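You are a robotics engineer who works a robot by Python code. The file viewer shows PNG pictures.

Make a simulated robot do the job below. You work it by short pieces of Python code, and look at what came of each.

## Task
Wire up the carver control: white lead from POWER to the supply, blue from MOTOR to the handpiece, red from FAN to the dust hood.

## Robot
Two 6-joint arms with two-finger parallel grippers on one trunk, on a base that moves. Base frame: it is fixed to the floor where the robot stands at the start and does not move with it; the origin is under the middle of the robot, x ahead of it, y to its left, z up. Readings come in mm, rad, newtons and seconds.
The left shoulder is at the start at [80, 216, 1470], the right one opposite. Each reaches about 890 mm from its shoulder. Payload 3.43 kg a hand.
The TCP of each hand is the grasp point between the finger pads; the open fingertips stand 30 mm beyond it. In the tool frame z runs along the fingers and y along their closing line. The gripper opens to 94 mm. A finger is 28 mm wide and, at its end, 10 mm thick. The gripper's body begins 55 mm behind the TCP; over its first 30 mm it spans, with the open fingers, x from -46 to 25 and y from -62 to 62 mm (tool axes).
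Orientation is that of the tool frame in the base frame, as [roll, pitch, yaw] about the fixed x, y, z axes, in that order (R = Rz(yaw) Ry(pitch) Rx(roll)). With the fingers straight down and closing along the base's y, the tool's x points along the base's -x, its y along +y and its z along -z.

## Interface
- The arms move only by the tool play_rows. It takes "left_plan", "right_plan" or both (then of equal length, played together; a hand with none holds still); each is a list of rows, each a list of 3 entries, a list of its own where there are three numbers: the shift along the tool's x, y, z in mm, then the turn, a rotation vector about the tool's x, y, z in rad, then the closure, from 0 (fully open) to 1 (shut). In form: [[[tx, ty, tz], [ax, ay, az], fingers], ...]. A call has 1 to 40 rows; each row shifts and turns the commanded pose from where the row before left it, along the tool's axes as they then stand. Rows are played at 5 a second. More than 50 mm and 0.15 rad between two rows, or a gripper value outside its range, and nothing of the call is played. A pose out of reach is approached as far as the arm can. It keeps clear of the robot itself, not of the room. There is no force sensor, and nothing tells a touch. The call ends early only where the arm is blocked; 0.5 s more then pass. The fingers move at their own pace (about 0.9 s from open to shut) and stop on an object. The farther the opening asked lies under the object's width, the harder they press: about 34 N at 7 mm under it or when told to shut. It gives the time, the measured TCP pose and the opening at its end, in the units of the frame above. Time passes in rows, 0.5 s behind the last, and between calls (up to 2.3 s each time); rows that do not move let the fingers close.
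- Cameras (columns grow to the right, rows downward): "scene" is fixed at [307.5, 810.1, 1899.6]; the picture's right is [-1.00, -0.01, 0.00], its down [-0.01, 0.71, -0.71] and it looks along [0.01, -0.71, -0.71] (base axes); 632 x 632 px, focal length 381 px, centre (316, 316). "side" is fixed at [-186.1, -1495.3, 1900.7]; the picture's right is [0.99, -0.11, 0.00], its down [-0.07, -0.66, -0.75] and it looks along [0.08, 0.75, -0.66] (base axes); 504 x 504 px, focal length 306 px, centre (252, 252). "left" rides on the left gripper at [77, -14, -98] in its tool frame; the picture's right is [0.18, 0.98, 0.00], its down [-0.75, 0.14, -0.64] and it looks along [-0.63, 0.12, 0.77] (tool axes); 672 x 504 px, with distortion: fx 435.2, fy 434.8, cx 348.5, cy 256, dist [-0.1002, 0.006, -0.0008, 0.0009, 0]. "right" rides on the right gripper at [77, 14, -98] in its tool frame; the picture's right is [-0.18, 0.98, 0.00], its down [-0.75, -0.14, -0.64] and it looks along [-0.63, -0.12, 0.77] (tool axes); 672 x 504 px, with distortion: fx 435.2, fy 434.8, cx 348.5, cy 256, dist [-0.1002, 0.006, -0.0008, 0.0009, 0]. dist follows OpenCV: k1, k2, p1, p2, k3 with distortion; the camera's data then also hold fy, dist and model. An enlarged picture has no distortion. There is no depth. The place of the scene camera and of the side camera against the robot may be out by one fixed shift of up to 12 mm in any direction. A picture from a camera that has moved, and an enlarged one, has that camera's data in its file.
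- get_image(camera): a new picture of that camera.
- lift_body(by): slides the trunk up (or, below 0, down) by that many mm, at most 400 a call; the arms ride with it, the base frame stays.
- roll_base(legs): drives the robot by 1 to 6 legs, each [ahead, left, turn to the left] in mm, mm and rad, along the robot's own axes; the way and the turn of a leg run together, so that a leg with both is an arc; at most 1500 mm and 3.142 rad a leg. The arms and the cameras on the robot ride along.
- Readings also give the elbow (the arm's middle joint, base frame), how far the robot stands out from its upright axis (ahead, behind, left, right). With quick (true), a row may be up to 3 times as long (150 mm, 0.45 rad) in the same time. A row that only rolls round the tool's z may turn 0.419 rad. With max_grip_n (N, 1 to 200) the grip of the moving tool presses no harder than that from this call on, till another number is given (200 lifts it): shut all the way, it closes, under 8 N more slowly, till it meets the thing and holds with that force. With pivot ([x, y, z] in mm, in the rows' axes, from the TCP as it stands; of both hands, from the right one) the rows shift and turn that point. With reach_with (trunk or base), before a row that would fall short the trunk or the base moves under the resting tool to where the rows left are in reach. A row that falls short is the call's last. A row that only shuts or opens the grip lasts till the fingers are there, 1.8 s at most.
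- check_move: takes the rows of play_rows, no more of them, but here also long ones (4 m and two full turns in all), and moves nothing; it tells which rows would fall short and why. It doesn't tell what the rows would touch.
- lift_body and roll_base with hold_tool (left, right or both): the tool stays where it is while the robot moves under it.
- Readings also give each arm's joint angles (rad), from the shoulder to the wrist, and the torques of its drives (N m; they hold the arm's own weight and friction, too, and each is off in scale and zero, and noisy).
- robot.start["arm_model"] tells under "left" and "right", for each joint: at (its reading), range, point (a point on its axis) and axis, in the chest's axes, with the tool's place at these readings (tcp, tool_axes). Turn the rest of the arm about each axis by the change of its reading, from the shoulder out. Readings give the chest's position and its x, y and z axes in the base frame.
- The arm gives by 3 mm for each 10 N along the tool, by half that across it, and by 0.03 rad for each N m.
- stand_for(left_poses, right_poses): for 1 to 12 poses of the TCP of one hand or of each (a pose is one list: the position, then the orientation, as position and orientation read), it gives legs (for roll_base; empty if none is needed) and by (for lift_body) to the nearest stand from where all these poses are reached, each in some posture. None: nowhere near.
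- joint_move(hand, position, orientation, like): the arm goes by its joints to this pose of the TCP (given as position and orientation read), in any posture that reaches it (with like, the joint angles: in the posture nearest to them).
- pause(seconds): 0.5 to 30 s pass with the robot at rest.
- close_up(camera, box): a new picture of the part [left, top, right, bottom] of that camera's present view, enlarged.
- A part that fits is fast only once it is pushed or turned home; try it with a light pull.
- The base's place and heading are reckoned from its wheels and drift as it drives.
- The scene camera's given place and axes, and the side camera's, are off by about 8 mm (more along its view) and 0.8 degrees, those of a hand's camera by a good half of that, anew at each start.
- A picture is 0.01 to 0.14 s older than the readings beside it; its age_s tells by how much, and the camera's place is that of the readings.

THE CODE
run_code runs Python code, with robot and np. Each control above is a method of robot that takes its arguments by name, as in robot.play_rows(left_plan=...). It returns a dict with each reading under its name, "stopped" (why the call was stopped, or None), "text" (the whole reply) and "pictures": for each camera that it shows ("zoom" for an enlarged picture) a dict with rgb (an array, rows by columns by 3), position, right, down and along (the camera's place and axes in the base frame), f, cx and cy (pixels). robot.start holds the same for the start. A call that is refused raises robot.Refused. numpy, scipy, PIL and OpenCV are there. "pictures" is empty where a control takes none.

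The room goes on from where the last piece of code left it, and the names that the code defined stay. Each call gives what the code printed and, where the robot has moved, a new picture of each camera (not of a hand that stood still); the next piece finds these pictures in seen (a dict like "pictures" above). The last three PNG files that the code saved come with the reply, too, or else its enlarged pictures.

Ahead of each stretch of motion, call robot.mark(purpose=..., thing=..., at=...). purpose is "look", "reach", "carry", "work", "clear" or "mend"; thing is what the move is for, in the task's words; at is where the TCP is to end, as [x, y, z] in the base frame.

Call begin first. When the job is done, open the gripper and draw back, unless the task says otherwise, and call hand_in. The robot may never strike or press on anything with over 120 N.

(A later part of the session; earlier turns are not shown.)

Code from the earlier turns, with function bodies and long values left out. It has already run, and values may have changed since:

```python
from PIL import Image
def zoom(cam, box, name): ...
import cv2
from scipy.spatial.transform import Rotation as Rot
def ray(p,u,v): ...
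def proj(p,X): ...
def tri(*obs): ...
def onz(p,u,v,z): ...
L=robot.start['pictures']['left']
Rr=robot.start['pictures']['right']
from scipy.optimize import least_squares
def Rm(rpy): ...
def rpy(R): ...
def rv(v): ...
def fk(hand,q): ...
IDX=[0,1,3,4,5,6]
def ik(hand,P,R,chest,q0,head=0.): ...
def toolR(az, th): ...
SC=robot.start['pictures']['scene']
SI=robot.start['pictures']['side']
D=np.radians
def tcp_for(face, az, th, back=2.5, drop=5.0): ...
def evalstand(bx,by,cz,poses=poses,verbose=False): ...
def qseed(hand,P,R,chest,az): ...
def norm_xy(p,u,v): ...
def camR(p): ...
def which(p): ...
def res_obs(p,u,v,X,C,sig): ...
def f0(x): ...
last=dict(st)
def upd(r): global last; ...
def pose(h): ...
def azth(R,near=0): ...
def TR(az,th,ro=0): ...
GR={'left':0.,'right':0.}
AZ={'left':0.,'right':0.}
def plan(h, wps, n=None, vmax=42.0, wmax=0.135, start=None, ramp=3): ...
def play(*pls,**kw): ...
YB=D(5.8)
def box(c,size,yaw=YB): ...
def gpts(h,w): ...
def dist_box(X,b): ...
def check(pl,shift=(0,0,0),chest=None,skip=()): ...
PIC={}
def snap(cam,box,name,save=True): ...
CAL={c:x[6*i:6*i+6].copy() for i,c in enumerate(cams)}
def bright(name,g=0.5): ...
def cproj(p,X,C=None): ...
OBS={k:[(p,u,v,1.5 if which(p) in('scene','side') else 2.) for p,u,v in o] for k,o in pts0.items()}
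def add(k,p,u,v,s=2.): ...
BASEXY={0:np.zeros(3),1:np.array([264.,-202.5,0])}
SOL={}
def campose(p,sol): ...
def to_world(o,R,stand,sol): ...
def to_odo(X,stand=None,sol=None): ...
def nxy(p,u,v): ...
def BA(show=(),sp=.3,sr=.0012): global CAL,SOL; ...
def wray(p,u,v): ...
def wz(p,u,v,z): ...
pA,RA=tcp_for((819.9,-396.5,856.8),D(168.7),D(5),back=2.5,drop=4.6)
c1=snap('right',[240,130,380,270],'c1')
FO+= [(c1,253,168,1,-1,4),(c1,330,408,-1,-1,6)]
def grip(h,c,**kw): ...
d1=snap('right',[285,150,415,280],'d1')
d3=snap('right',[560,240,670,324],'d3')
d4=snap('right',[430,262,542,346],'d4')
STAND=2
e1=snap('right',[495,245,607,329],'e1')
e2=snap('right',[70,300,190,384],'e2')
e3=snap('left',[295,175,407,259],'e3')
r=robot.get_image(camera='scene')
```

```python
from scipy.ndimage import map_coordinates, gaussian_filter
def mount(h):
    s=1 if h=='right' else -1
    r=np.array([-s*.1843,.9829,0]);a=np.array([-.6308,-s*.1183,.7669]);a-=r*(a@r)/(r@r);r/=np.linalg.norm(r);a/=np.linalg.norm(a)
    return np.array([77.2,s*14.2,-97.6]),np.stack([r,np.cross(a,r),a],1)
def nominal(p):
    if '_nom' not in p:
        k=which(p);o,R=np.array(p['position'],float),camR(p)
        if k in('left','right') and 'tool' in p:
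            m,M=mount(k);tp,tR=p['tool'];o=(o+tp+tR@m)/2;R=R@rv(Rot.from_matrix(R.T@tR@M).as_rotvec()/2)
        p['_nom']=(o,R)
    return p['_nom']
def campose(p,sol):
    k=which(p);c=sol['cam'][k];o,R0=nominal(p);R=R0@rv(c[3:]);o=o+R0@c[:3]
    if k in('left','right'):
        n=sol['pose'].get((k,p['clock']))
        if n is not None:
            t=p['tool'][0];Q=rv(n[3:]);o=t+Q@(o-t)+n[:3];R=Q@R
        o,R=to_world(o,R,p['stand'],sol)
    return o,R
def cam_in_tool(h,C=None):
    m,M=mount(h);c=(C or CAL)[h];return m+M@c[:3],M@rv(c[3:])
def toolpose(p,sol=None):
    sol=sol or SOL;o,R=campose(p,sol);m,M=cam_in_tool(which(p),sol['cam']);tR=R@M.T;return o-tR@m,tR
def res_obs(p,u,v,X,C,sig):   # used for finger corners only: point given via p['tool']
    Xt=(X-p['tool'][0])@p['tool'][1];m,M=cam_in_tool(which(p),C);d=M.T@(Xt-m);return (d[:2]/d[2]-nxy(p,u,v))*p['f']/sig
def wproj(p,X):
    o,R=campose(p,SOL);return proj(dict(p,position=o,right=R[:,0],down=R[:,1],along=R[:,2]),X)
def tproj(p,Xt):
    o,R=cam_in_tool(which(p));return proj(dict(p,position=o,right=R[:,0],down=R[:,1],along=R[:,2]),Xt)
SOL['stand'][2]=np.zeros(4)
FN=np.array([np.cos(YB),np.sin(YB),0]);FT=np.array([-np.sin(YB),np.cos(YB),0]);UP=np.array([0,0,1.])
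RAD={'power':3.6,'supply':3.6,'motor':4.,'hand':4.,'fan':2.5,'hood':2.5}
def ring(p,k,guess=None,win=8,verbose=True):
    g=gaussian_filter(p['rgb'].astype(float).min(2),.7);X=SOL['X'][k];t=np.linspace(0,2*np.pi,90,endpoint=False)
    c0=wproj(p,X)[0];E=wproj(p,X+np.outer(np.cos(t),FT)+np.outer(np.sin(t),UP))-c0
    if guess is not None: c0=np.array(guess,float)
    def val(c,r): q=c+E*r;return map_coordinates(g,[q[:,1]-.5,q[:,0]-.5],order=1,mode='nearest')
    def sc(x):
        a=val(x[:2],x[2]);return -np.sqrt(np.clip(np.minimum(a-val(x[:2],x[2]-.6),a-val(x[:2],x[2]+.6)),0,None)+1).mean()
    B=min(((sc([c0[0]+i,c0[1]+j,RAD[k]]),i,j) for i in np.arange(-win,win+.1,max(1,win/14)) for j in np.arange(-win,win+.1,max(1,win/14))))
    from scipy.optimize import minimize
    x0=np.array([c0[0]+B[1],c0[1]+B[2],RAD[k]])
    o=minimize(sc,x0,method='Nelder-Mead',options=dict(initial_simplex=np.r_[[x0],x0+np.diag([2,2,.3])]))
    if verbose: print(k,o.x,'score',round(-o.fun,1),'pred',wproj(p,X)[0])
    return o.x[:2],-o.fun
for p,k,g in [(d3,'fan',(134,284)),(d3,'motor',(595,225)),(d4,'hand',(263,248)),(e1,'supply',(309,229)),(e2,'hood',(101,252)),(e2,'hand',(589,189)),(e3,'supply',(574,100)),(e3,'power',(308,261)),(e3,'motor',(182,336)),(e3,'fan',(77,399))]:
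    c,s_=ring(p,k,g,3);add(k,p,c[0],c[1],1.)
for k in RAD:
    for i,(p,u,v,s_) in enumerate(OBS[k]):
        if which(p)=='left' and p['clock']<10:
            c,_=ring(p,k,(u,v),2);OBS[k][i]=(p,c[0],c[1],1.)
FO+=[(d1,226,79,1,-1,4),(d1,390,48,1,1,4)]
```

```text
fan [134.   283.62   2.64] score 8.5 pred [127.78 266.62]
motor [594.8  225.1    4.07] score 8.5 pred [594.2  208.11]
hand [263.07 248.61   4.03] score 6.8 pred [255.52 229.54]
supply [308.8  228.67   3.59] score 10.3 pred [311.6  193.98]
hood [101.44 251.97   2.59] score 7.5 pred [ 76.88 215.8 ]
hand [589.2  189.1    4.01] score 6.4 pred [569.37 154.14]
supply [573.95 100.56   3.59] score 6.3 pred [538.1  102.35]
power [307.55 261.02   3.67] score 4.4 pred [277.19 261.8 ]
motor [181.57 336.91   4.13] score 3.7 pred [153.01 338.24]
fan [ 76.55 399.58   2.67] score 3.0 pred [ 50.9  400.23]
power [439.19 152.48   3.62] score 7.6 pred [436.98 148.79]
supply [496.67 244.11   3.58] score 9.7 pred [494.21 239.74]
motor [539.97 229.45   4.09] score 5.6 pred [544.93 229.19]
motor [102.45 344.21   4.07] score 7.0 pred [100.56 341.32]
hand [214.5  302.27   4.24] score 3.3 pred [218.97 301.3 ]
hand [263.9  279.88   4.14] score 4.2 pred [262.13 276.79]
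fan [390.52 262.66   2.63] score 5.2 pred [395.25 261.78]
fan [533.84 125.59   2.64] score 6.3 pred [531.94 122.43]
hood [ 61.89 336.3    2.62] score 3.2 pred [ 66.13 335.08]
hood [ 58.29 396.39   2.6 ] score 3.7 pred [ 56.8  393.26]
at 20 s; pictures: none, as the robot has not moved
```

```python
import time; t0=time.time()
so=BA(show=list(RAD)+['Aftl','Afl','w1tip'],sp=.45,sr=.001);print(time.time()-t0)
for k,v in SOL['pose'].items(): print(k,v[:3],(v[3:]*1000).round(1))
XS=np.array([to_odo(SOL['X'][k]) for k in ('supply','power','motor','fan','hand','hood')]);print(np.degrees(np.arctan(np.polyfit(XS[:,1],XS[:,0],1)[0])),XS@FN)
tp,tR=toolpose(c1)
for k in ('Aftl','Aftr','Afl','Afr','w1tip','w1rear'): print(k,(SOL['X'][k]-tp)@tR)
def tray(p,u,v):
    o,R=cam_in_tool(which(p));d=R@np.r_[norm_xy(p,u,v),1];return o,d/np.linalg.norm(d)
def ty(p,u,v,y):
    o,d=tray(p,u,v);return o+d*(y-o[1])/d[1]
def tz(p,u,v,z):
    o,d=tray(p,u,v);return o+d*(z-o[2])/d[2]
print(cam_in_tool('right'))
print(ty(d1,347,428,-2.69),ty(d1,302,403,-6.5),tz(d1,347,428,21.5),tz(d1,302,403,25.3))
```

```text
cost 33.3 dof 185 fin [13.54  0.71 29.81]
left [-0.72  2.98  1.34] [ 0.21 -0.39  0.09] sd [0.38 0.48 0.75] [0.08 0.07 0.12]
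right [ 0.01 -3.4   6.62] [ 0.32 -0.18  0.06] sd [0.32 0.57 0.71] [0.17 0.11 0.08]
stand 1 [-6.42  1.31 -0.1 ] 0.01
stand 2 [-6.19 -0.79  0.13] -0.02
supply odo [847.06 181.23 890.26] sd [1.02 0.73 0.75] res [-0.6  0.9  0.  -0.5 -0.1 -0.1  0.   0.1 -0.2  0.1]
power odo [856.6   93.62 890.24] sd [1.03 0.73 0.79] res [-0.1  0.1  0.2  0.   0.   0.  -0.1 -0. ]
motor odo [862.4   39.18 890.43] sd [1.01 0.69 0.77] res [ 0.  -0.1  0.2  0.4 -0.1 -0.4  0.2  0.3  0.  -0.2 -0.1  0.3]
fan odo [868.1  -15.23 890.48] sd [1.   0.68 0.77] res [ 0.2 -0.1  0.1 -0.3 -0.2 -0.1  0.1  0.1 -0.  -0.1  0.2  0.1]
hand odo [876.38 -91.32 890.57] sd [1.02 0.7  0.78] res [ 0.4  0.3  0.2 -0.2 -0.2  0.3 -0.  -0.  -0.1  0.1  0.2 -0.1]
hood odo [ 885.1  -170.73  890.43] sd [1.09 0.87 0.86] res [ 0.3 -0.2  0.  -0.2 -0.1  0.2  0.3 -0.1 -0.1 -0.1]
w1tip odo [ 811.37 -391.44  856.62] sd [1.04 0.81 0.83] res [-0.2  0.2  0.3  0.2  0.8 -0.2  0.4  0.3  0.4 -0.5]
Aftl odo [ 821.13 -391.03  863.12] sd [1.06 0.79 0.91] res [-0.1 -0.1  0.1  0.1]
Afl odo [ 821.66 -387.3   859.25] sd [1.08 0.8  0.99] res [ 0.2 -0.  -0.2  0. ]
34.59396290779114
('left', 0.0) [ 0.01 -0.01 -0.02] [-0.  0. -0.]
('left', 5.8) [-0.05 -0.01 -0.24] [ 0.1  0.2 -0.5]
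('left', 8.9) [ 0.24  0.17 -0.26] [ 1.  -0.   0.4]
('left', 19.8) [-0.08 -0.27  0.5 ] [-0.8 -0.3 -0.2]
('right', 0.0) [ 0.1  -0.05  0.09] [-0.  -0.2 -0. ]
('right', 8.9) [-0.02  0.3  -0.07] [ 0.1  0.1 -0.3]
('right', 11.2) [ 0.03 -0.28  0.5 ] [0.1 0.1 0.2]
('right', 17.7) [-0.27 -0.18 -0.36] [-0.5  0.4  0.2]
('right', 19.8) [ 0.06  0.27 -0.11] [0.5 0.1 0. ]
-6.152763325124852 [861.03 861.68 861.94 862.12 862.67 863.31]
Aftl [-17.07  -3.59  21.11]
Aftr [-17.16   1.72  21.21]
Afl [-16.96  -7.35  24.98]
Afr [-16.71   5.44  24.82]
w1tip [-25.96  -1.23  28.4 ]
w1rear [21.78 -1.14 24.24]
(array([ 75.59,  13.91, -90.33]), array([[-0.19, -0.76, -0.63],
       [ 0.98, -0.14, -0.12],
       [ 0.  , -0.64,  0.77]]))
[-18.43  -2.69  22.9 ] [-17.04  -6.5   25.59] [-17.26  -2.48  21.5 ] [-16.81  -6.45  25.3 ]
at 20 s; pictures: none, as the robot has not moved
```

```python
YB=D(6.15);FN=np.array([np.cos(YB),np.sin(YB),0]);FT=np.array([-np.sin(YB),np.cos(YB),0])
W2O=lambda:np.array([-6.2,-.8,0])
def pre(k,tip,th,gap):
    R=TR(6.15,th);return to_odo(SOL['X'][k])-gap*FN-R@tip
tipA=np.array([-26.,0,28.45])
pP=pre('power',tipA,4.95,4);print(pP)
pl=plan('right',[list(pP-40*FN+[0,-3,14])+[6.15,4.95,1],list(pP)+[6.15,4.95,1]],vmax=26)
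def chk(pl,w=13,**k): check(dict(pl,poses=[(p,R,min(g,1-w/94)) for p,R,g in pl['poses']]),shift=W2O(),**k)
chk(pl)
e5=snap('side',[350,185,430,265],'e5')
```

```text
[824.43  90.16 916.34]
right 10 rows; joint margin [0.16 0.  ] ik err 0.0 q end [-0.55  0.65  0.    0.78 -0.04 -1.35  0.45] {'ctl': (15.3, 9), 'sup': (27.2, 9), 'table': (33.2, 9)}
at 20 s; pictures: e5.png
```

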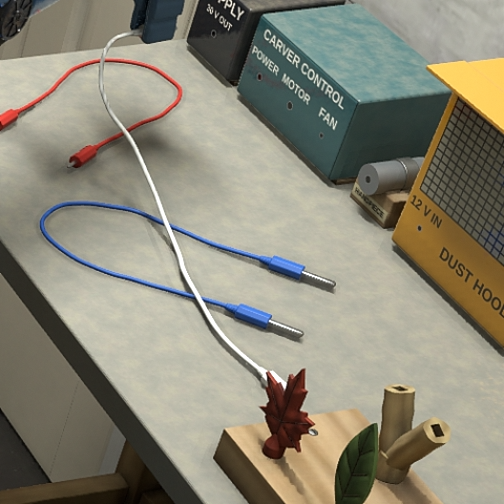

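```python
robot.mark(purpose='carry',thing='white lead to POWER',at=pP.round().tolist())
r=play(pl)
def around(cam,X,name,w=112,h=84,save=True):
    # enlarged picture round a world point
    if cam in('left','right'):
        tp,tR=pose(cam);m,M=cam_in_tool(cam);o,R=to_world(tp+tR@m,tR@M,STAND,SOL);base=L if cam=='left' else Rr;W_,H_=672,504
    else:
        base=SC if cam=='scene' else SI;o,R=campose(base,SOL);W_=H_=base['rgb'].shape[0];h=w
    u,v=proj(dict(base,position=o,right=R[:,0],down=R[:,1],along=R[:,2]),X)[0]
    u=np.clip(u,w/2+1,W_-w/2-1);v=np.clip(v,h/2+1,H_-h/2-1)
    return snap(cam,[u-w/2,v-h/2,u+w/2,v+h/2],name,save)
k1=around('right',SOL['X']['power'],'k1')
k2=around('left',SOL['X']['power'],'k2')
k3=around('scene',SOL['X']['power'],'k3',w=60)
```

```text
right t 22.7 at [824.7  91.5 915.3] [6.52 4.76 0.09] err [ 0.27  1.34 -1.04] w 11.8 q [-0.545, 0.648, 0.0, 0.778, -0.035, -1.347, 0.436] chest [251.4, 16.9, 1469.5]
at 23 s; pictures: scene, right, left, side, k1.png, k2.png, k3.png
```

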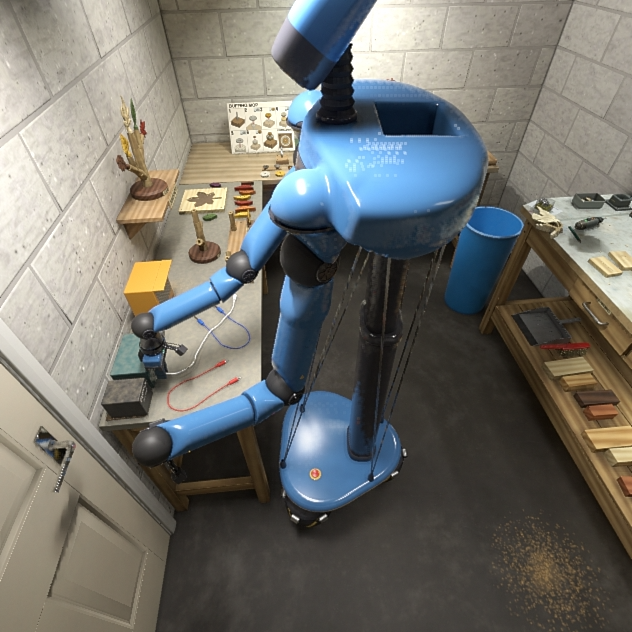

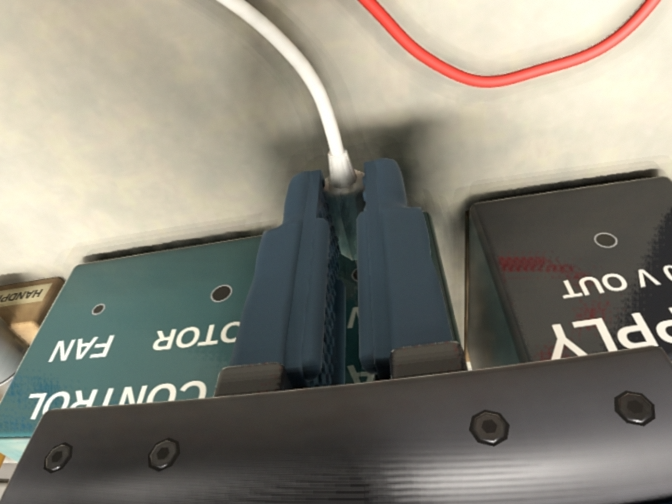

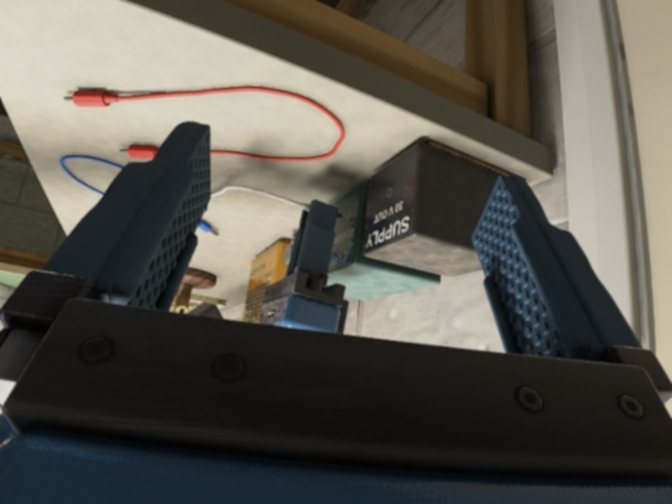

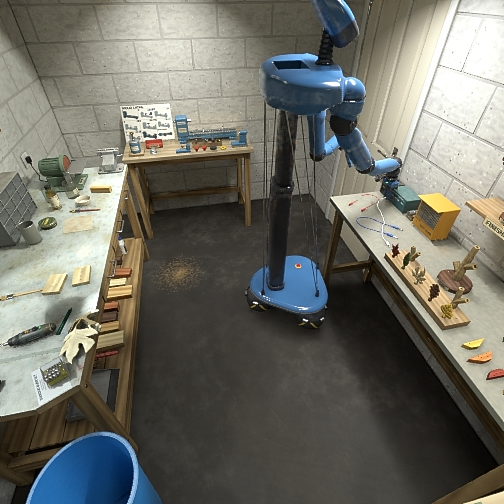

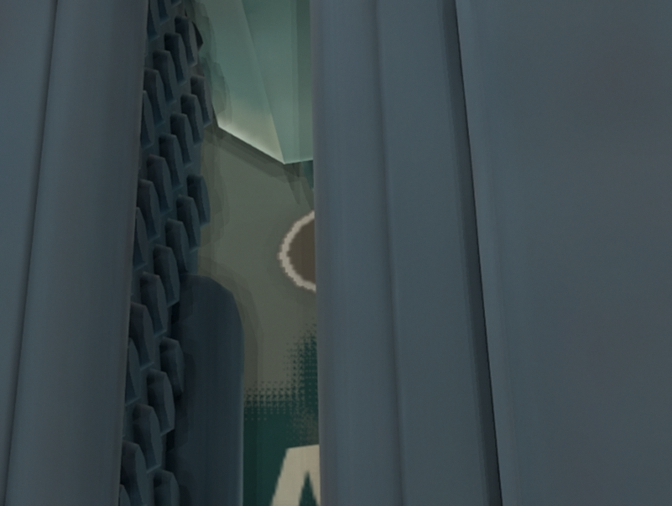

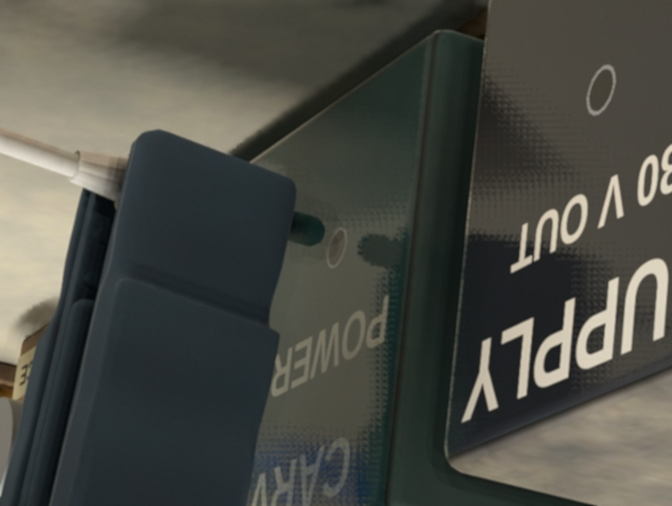

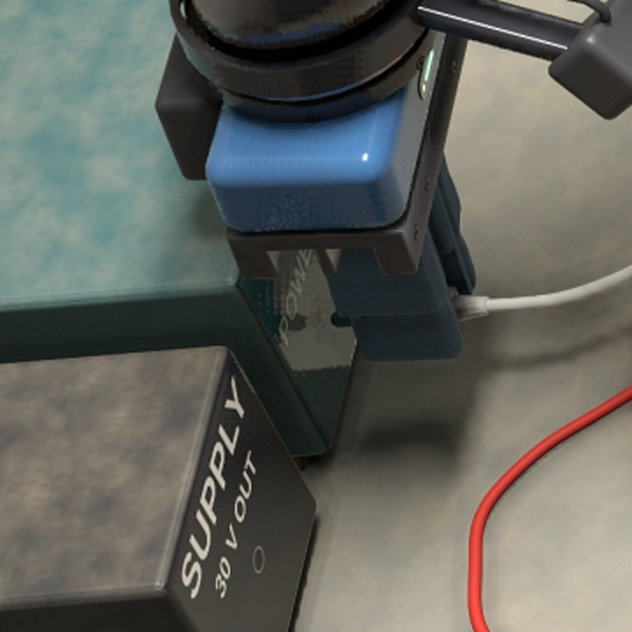

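```python
def crop(p,c,half,name,marks=(),g=.6,sc=None):
    x0,y0=int(c[0]-half),int(c[1]-half);x0=max(x0,0);y0=max(y0,0);im=p['rgb'][y0:y0+2*half,x0:x0+2*half].astype(float)
    lo,hi=np.percentile(im,[.5,99.5]);im=(255*np.clip((im-lo)/(hi-lo),0,1)**g).astype(np.uint8)
    sc=sc or max(1,int(720/(2*half)));im=cv2.resize(im,None,fx=sc,fy=sc,interpolation=cv2.INTER_CUBIC)
    for M,col in marks:
        for u,v in np.atleast_2d(M): cv2.circle(im,(int(round((u-x0)*sc)),int(round((v-y0)*sc))),1,col,-1)
    Image.fromarray(im).save(name+'.png');print(name,'origin',x0,y0,'scale',sc)
def see_rings(cam,keys,tag,win=25,minscore=3):
    for k in keys:
        p=around(cam,SOL['X'][k],tag+k,save=False);c,s_=ring(p,k,None,win)
        if s_>minscore: add(k,p,c[0],c[1],1.)
see_rings('right',['motor','fan','supply'],'k',win=30)
for k,g in (('supply',(601,90)),('power',(337,247))):
    c,s_=ring(k2,k,g,3);add(k,k2,c[0],c[1],1.)
so=BA(show=list(RAD),sp=.45,sr=.001)
def circ(c,r,a,b,n=40):
    t=np.linspace(0,2*np.pi,n,endpoint=False);return c+r*(np.outer(np.cos(t),a)+np.outer(np.sin(t),b))
def report(p,k,tip,th,rp=2.75):
    tp,tR=toolpose(p);T=tp+tR@tip;ax=tR@np.array([-np.cos(D(th)),0,np.sin(D(th))]);d=SOL['X'][k]-T
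    print('socket minus tip: along %.2f left %.2f up %.2f | plug yaw %.2f pitch %.2f'%(d@FN,d@FT,d[2],np.degrees(np.arcsin(ax@FT)),np.degrees(np.arcsin(ax[2]))))
    return T,ax,np.r_[circ(T,rp-1.2,FT,UP,16),circ(T-1.5*ax,rp,FT,UP,30),circ(T-6*ax,rp,FT,UP,30)]
T,ax,M=report(k1,'power',tipA,4.95)
RG=circ(SOL['X']['power'],3.6,FT,UP)
crop(k1,(300,220),120,'o1',[(wproj(k1,RG),(255,0,0)),(wproj(k1,M),(0,255,0))])
crop(k2,(325,240),45,'o2',[(wproj(k2,RG),(255,0,0)),(wproj(k2,M),(0,255,0))])
crop(k3,(330,320),40,'o3',[(wproj(k3,RG),(255,0,0)),(wproj(k3,M),(0,255,0))])
```

```text
motor [349.04 245.92   4.02] score 8.2 pred [339.84 249.48]
fan [356.1  243.17   2.62] score 8.2 pred [344.57 246.08]
supply [317.75 255.06   3.57] score 10.3 pred [320.75 257.61]
supply [601.17  90.09   3.6 ] score 6.4 pred [598.08  95.97]
power [336.82 247.68   3.62] score 2.9 pred [334.24 253.19]
cost 35.1 dof 195 fin [13.56  0.75 29.8 ]
left [-0.67  2.96  1.2 ] [ 0.2  -0.39  0.06] sd [0.37 0.48 0.72] [0.08 0.07 0.12]
right [-0.02 -3.28  6.44] [ 0.36 -0.17  0.05] sd [0.27 0.53 0.62] [0.15 0.09 0.07]
stand 1 [-6.19  1.25 -0.17] 0.0
stand 2 [-6.11 -1.04  0.24] -0.02
supply odo [847.21 181.51 889.9 ] sd [0.99 0.71 0.67] res [-0.6  0.9  0.  -0.5 -0.1 -0.1 -0.1  0.1 -0.   0.   0.1  0.  -0.1  0. ]
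power odo [856.8   93.85 889.87] sd [1.   0.71 0.71] res [-0.1  0.2  0.2  0.1 -0.  -0.1 -0.  -0.1 -0.   0.2]
motor odo [862.57  39.44 890.1 ] sd [0.97 0.65 0.69] res [ 0.  -0.   0.2  0.4 -0.1 -0.4  0.3  0.3 -0.  -0.4 -0.2  0.3  0.   0.1]
fan odo [868.32 -15.01 890.15] sd [0.97 0.66 0.69] res [ 0.2  0.   0.1 -0.3 -0.1 -0.1  0.3  0.1  0.  -0.   0.2  0.1 -0.1 -0.1]
hand odo [876.61 -91.19 890.25] sd [0.98 0.69 0.72] res [ 0.4  0.3  0.2 -0.1 -0.3  0.3 -0.1  0.  -0.2  0.1  0.4 -0.1]
hood odo [ 885.34 -170.65  890.12] sd [1.05 0.84 0.8 ] res [ 0.3 -0.2  0.1 -0.1 -0.1  0.2  0.2 -0.1 -0.  -0.1]
socket minus tip: along 4.27 left -1.50 up 0.53 | plug yaw 0.34 pitch -0.12
o1 origin 180 100 scale 3
o2 origin 280 195 scale 8
o3 origin 290 280 scale 9
at 23 s; pictures: o1.png, o2.png, o3.png
```

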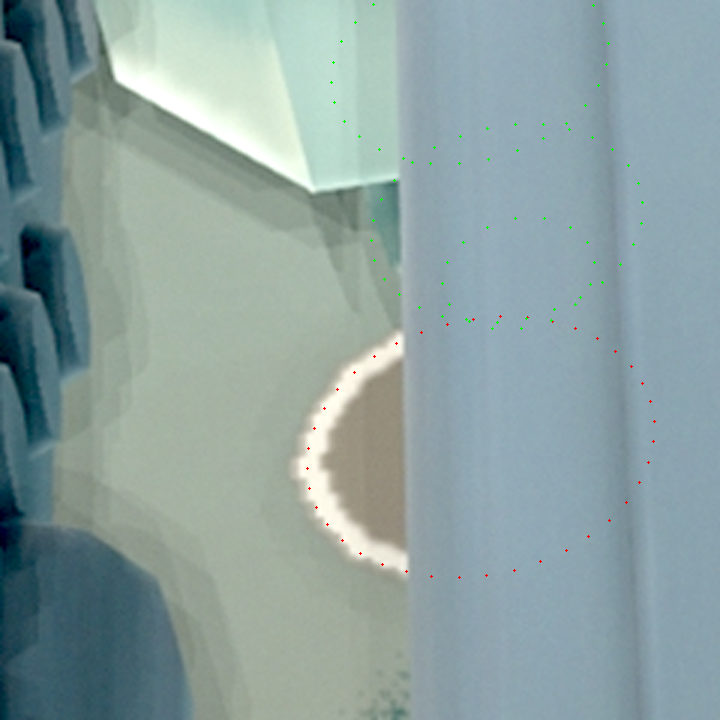

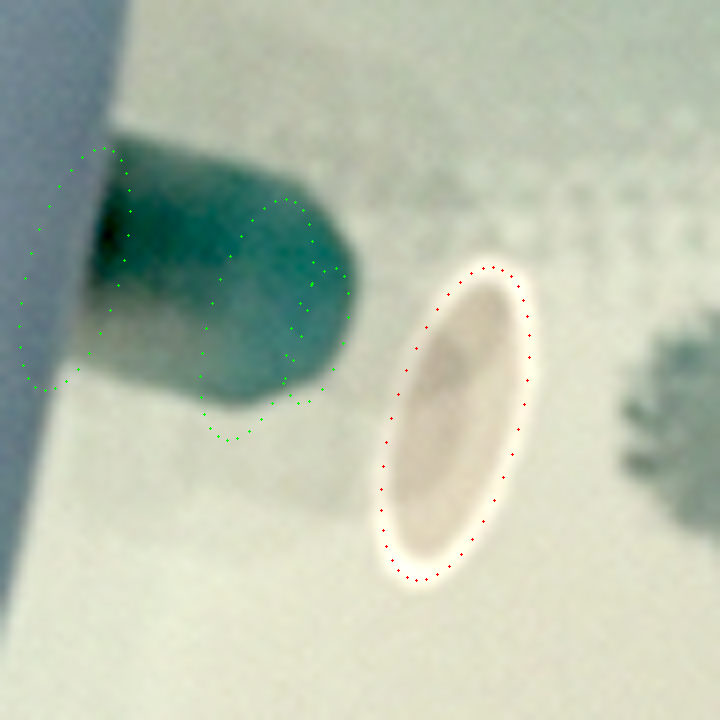

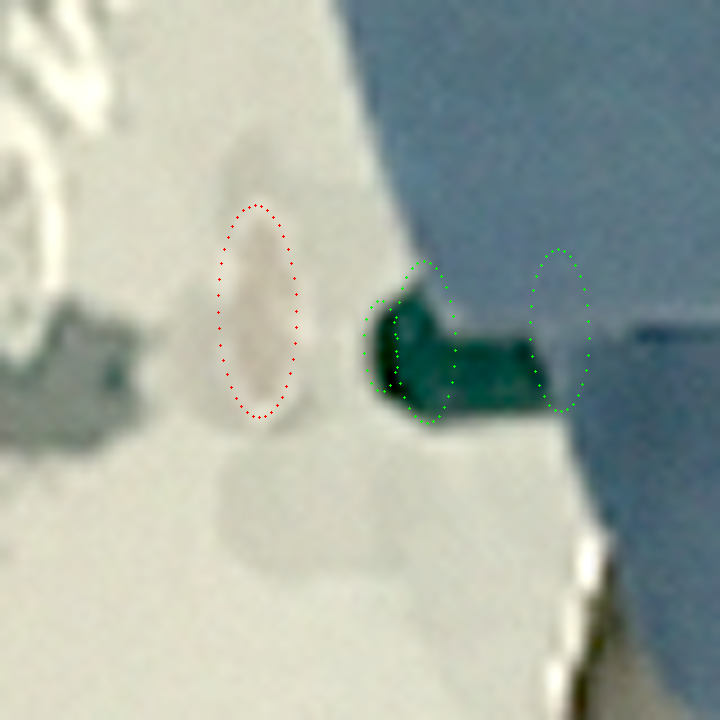

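```python
def rel(h,steps,g=None,**kw):
    # steps: [along, left, up] in the panel's axes, mm
    p0,R=pose(h);g=GR[h] if g is None else g
    V=[s[0]*FN+s[1]*FT+s[2]*UP for s in steps]
    rows=[[(R.T@v).round(3).tolist(),[0,0,0],g] for v in V]
    r=upd(robot.play_rows(**{h+'_plan':rows},**kw));GR[h]=g;d=pose(h)[0]-p0
    print(h,'asked',np.sum(steps,0),'moved',np.array([d@FN,d@FT,d[2]]),'ang',np.round(azth(pose(h)[1],AZ[h]),2),'w',r[h+'_gripper_width'],'tq',r[h+'_joint torques']);return r
print(last['right_joint torques'])
robot.mark(purpose='work',thing='white plug into POWER',at=(pP+14*FN).round().tolist())
r=rel('right',[[1,-1.5,.9],[1.5,0,0],[2,0,0],[2.5,0,0],[2.5,0,0],[2.5,0,0],[1.8,0,0],[1.2,0,0]])
k4=around('right',SOL['X']['power'],'k4')
k5=around('left',SOL['X']['power'],'k5')
k6=around('side',SOL['X']['power'],'k6',w=50)
```

```text
[0.19, 18.69, -0.25, 7.5, -0.09, 0.09, 0.02]
right asked [15.  -1.5  0.9] moved [ 8.71 -0.34  1.3 ] ang [6.11 4.41 0.03] w 11.8 tq [3.52, 23.44, -0.18, 8.94, -1.41, 2.2, 0.11]
at 25 s; pictures: scene, right, side, k4.png, k5.png, k6.png
```

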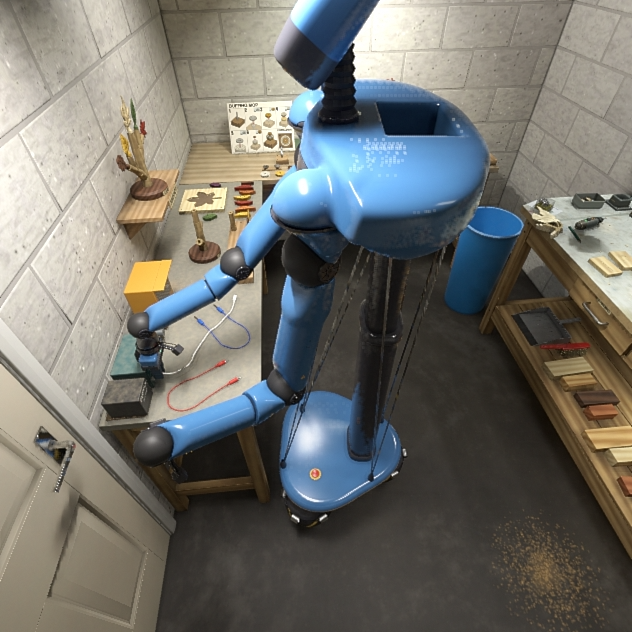

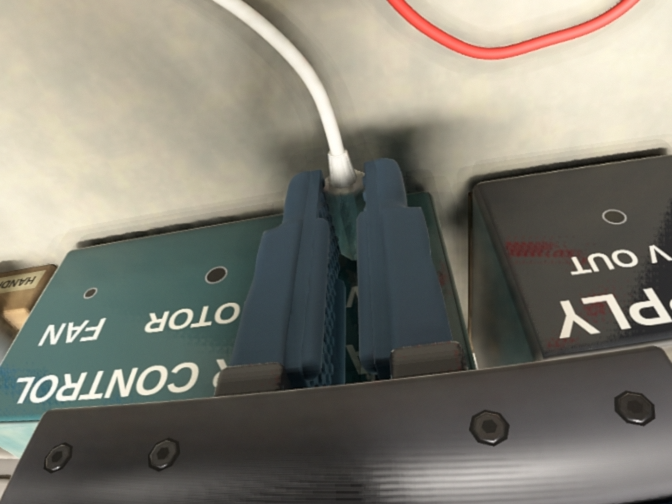

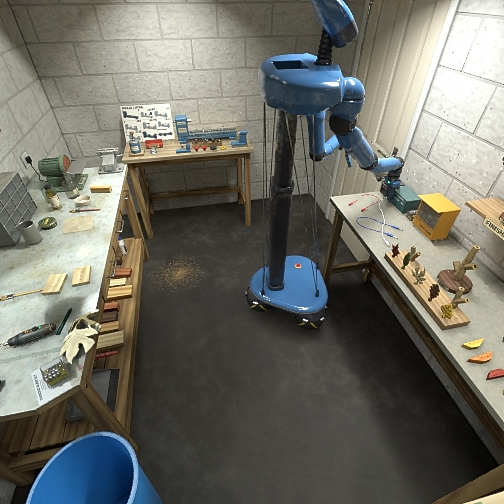

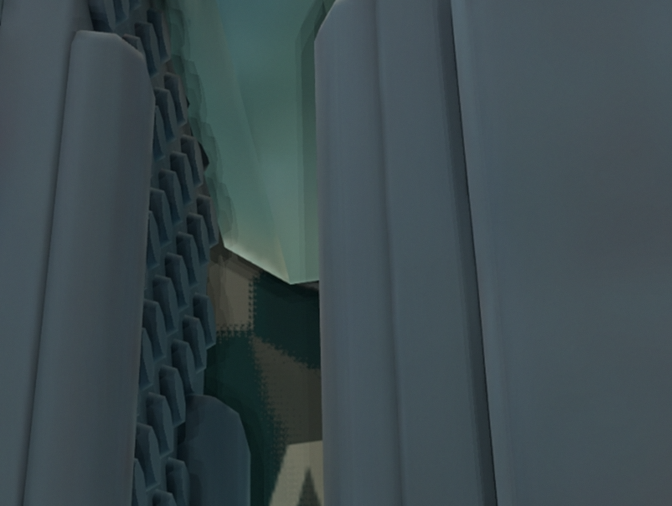

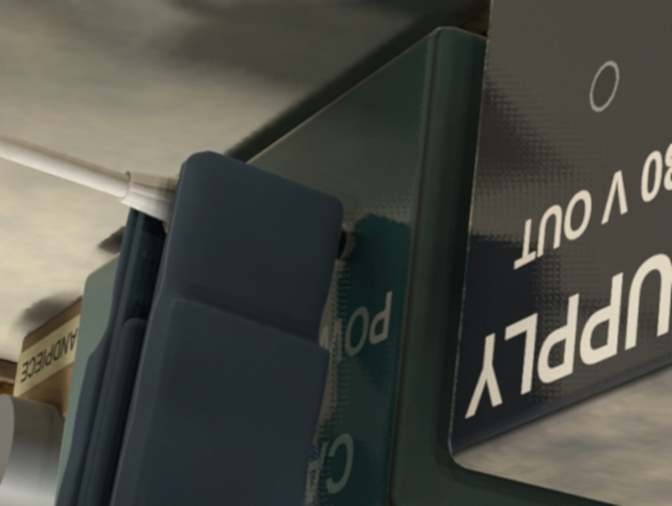

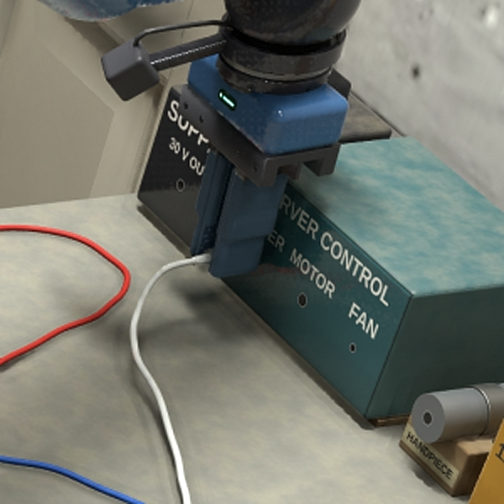

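```python
def jac(h,q):
    p,R,_=fk(h,q);J=np.zeros((7,6))
    for i in IDX:
        dq=np.array(q,float);dq[i]+=1e-5;p1,R1,_=fk(h,dq);J[i,:3]=(p1-p)/1e-5/1000;J[i,3:]=Rot.from_matrix(R1@R.T).as_rotvec()/1e-5
    return J
def force(h,tq0,tq1=None,at=(0,0,28)):
    q=last[h+'_joint angles'];tq1=last[h+'_joint torques'] if tq1 is None else tq1
    J=jac(h,q);a=pose(h)[1]@np.array(at)/1000;A=J[:,:3]+np.cross(J[:,3:],a)
    w=np.array([1,.6,0,1,4,4,4])[:,None];F=np.linalg.lstsq(A*w,(np.array(tq1)-tq0)*w[:,0],rcond=None)[0]
    print('force by the hand: along %.1f left %.1f up %.1f'%(F@FN,F@FT,F[2]),'resid',np.array(tq1)-tq0-A@F);return F
tqP=np.array([0.19, 18.69, -0.25, 7.5, -0.09, 0.09, 0.02])
force('right',tqP);print(last['chest position'],last['chest axes'],last['robot x, y, heading'])
def quickpose(cam,keys,tag,win=45):
    # pose of the hand's camera from socket rings, all else held fixed
    obs=[];key=(cam,last['clock']);SOL['pose'].pop(key,None)
    for k in keys:
        p=around(cam,SOL['X'][k],tag+k,save=False);c,s_=ring(p,k,None,win if cam=='right' else 20,verbose=False)
        if s_>2.8: obs.append((k,p,c))
        else: print('no ring',k,s_)
    def f(x):
        SOL['pose'][key]=x
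        return np.concatenate([(wproj(p,SOL['X'][k])[0]-c)/1. for k,p,c in obs]+[x/np.r_[[.6]*3,[.001]*3]])
    s=least_squares(f,np.zeros(6),x_scale=np.r_[[1]*3,[.002]*3]);f(s.x);print(cam,'pose fix',s.x[:3],(s.x[3:]*1e3).round(1),'res',s.fun[:2*len(obs)].round(1))
    return obs
ob=quickpose('right',['motor','fan','supply'],'q')
tipA=np.array([-26.3,0,28.8])
T,ax,M=report(k4,'power',tipA,4.95)
print(ty(k4,290,284,-2.69),ty(k1,284,163,-2.69),tz(k4,290,284,21.5),tz(k1,284,163,21.5))
```

```text
force by the hand: along 10.9 left -1.5 up -2.9 resid [-0.04  1.06  0.07 -0.7  -0.01  0.    0.09]
[247.7, 18.0, 1468.9] [[1.0, -0.0003, 0.0017], [0.0003, 1.0, -0.0001], [-0.0017, 0.0001, 1.0]] [248.8, 17.8, -0.002]
right pose fix [-0.5  -0.21 -0.07] [0.1 0.1 0.4] res [-0.5  0.1  0.4 -0.   0.1 -0.1]
socket minus tip: along -5.31 left -0.17 up -0.27 | plug yaw -0.02 pitch -0.48
[-17.45  -2.69  21.62] [-17.5   -2.69  21.74] [-17.35  -2.67  21.5 ] [-17.3   -2.65  21.5 ]
at 25 s; pictures: 075_zoom.png, 076_zoom.png, 077_zoom.png
```

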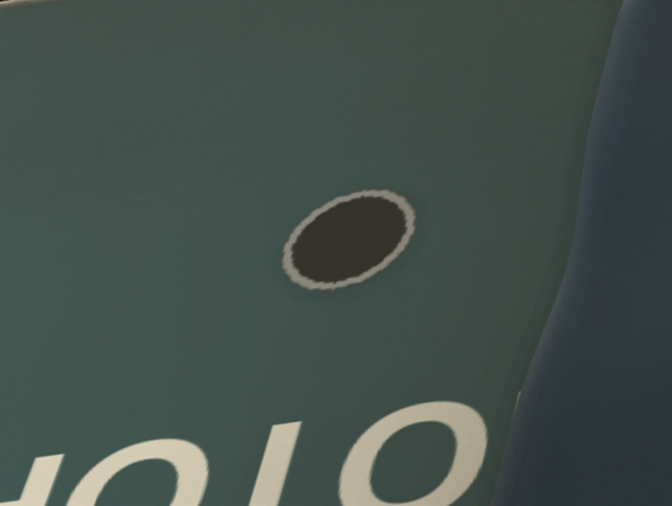

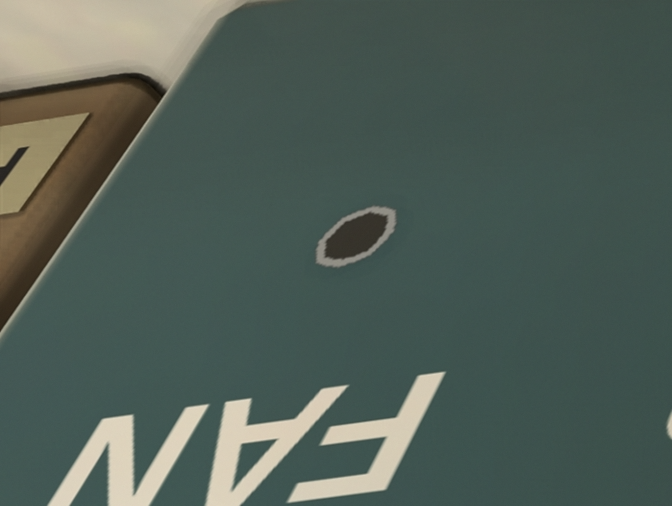

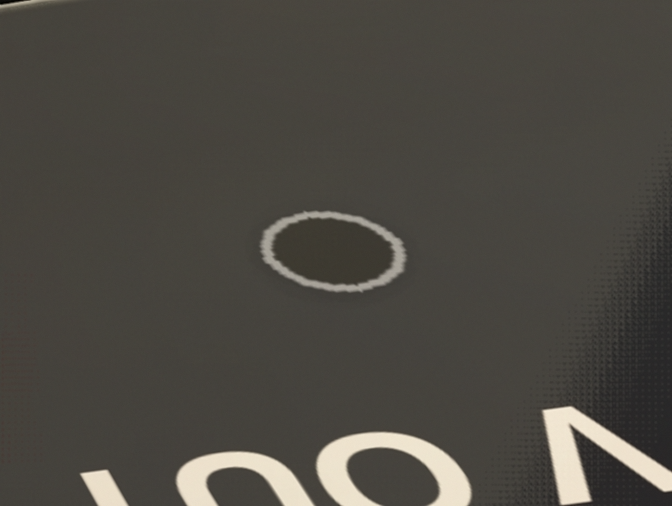

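```python
r=rel('right',[[1.5,.2,0],[2,0,0],[2,0,0],[1.5,0,0],[1,0,0]])
force('right',tqP);print(last['chest position'])
ob=quickpose('right',['motor','fan','supply'],'q')
k4=around('right',SOL['X']['power'],'k4')
k5=around('left',SOL['X']['power'],'k5')
T,ax,M=report(k4,'power',tipA,4.95)
```

```text
right asked [8.  0.2 0. ] moved [ 4.96 -0.64  0.  ] ang [ 6.16  4.07 -0.09] w 11.8 tq [5.14, 26.4, -0.16, 11.33, -1.96, 3.49, 0.04]
force by the hand: along 17.0 left -1.7 up -2.7 resid [ 0.08  0.63  0.09 -0.43  0.01  0.    0.02]
[245.7, 16.9, 1469.7]
right pose fix [-0.57 -0.81  0.69] [-0.   0.   0.1] res [-0.4  0.1  0.1  0.   0.1 -0. ]
socket minus tip: along -9.44 left -0.17 up -0.20 | plug yaw -0.00 pitch -0.85
at 26 s; pictures: scene, right, side, k4.png, k5.png
```

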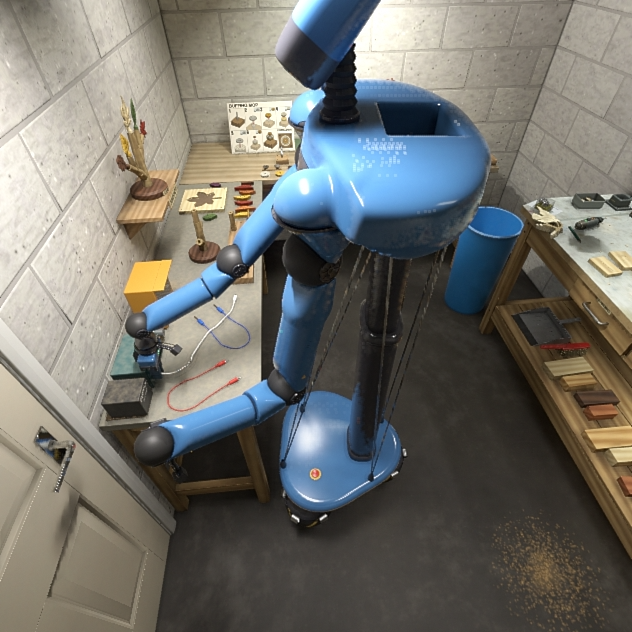

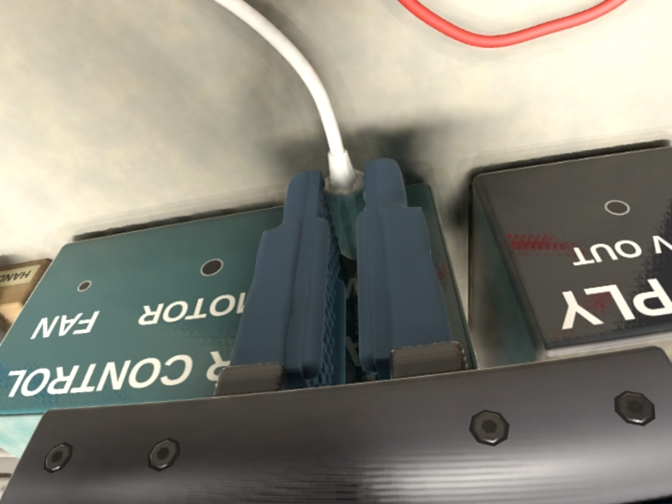

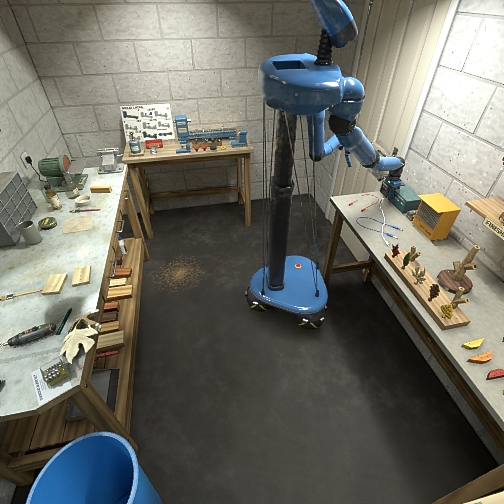

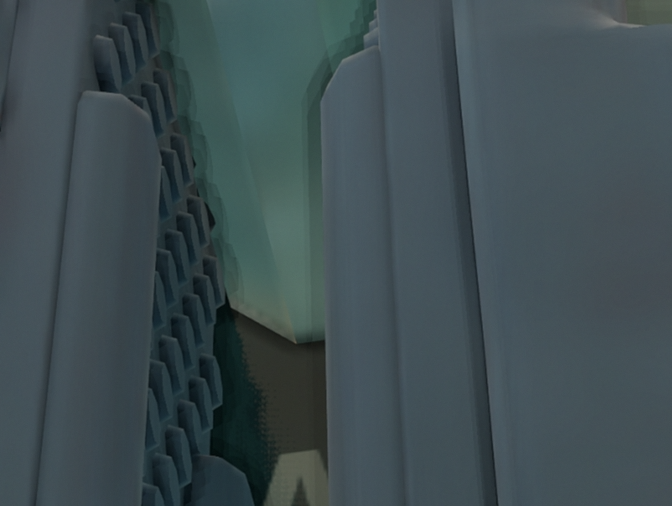

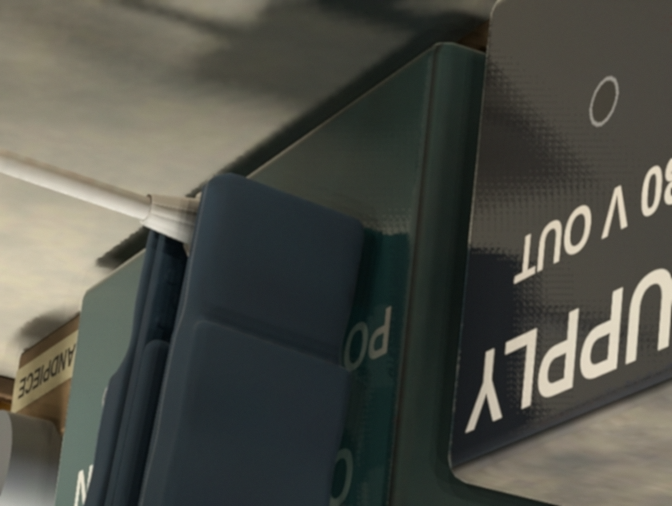

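```python
print(ty(k4,296,343,-2.69),tz(k4,296,343,21.5))
tp,tR=toolpose(k4);print('vertex gap',(SOL['X']['power']-(tp+tR@tz(k4,296,343,21.5)))@FN)
r=rel('right',[[1.5,.2,0],[1.5,.1,0]])
force('right',tqP)
ob=quickpose('right',['motor','fan','supply'],'q')
k4=around('right',SOL['X']['power'],'k4')
T,ax,M=report(k4,'power',tipA,4.95)
```

```text
[-17.46  -2.69  21.74] [-17.27  -2.66  21.5 ]
vertex gap 0.09288038949346952
right asked [3.  0.3 0. ] moved [0.21 0.08 0.2 ] ang [ 6.26  3.78 -0.26] w 11.8 tq [6.08, 28.88, -0.1, 11.91, -2.15, 4.93, 0.01]
force by the hand: along 23.3 left -0.1 up -6.3 resid [ 0.37  1.54  0.15 -1.04  0.06  0.01 -0.01]
right pose fix [ 0.06 -0.1   0.76] [ 0.4  0.  -0.8] res [ 0.2 -0.1 -0.3 -0.2  0.1  0.3]
socket minus tip: along -9.44 left -0.14 up -0.16 | plug yaw 0.00 pitch -1.19
at 27 s; pictures: scene, side, k4.png
```

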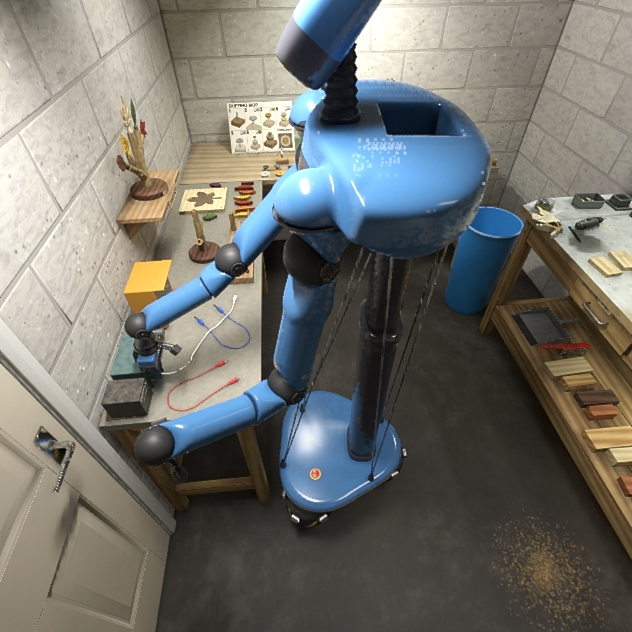

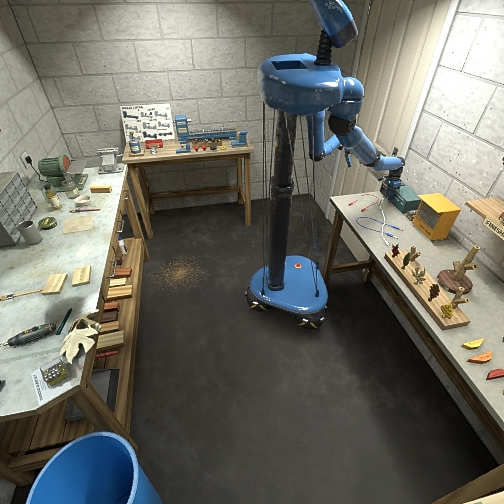

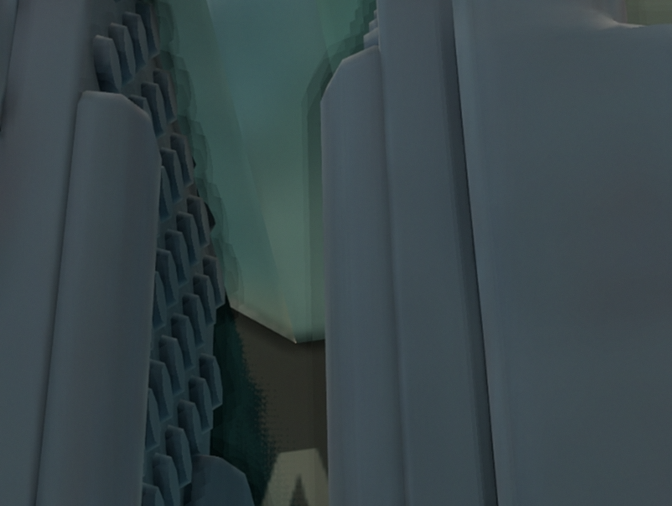

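```python
robot.mark(purpose='work',thing='light pull on the white plug in POWER',at=(pP+13*FN).round().tolist())
r=rel('right',[[-3,0,0],[-4,-.3,0],[-4,-.2,0],[-2.3,0,0],[-1.2,0,0]])
force('right',tqP)
ob=quickpose('right',['motor','fan','supply'],'q')
k4=around('right',SOL['X']['power'],'k4')
T,ax,M=report(k4,'power',tipA,4.95)
m1=snap('scene',[185,275,255,345],'m1')
m2=snap('side',[360,205,420,265],'m2')
```

```text
right asked [-14.5  -0.5   0. ] moved [-0.72 -0.12 -0.6 ] ang [6.06 5.21 0.15] w 11.8 tq [0.34, 18.43, -0.1, 6.76, -0.32, -0.65, 0.12]
force by the hand: along -2.8 left -2.1 up 2.1 resid [-0.31  0.47  0.15 -0.33 -0.05  0.    0.1 ]
right pose fix [-0.29  0.2   0.58] [0.4 0.  0.2] res [-0.5  0.   0.4 -0.1  0.2  0. ]
socket minus tip: along -9.45 left -0.19 up -0.31 | plug yaw -0.06 pitch 0.23
at 28 s; pictures: scene, left, side, k4.png, m1.png, m2.png
```

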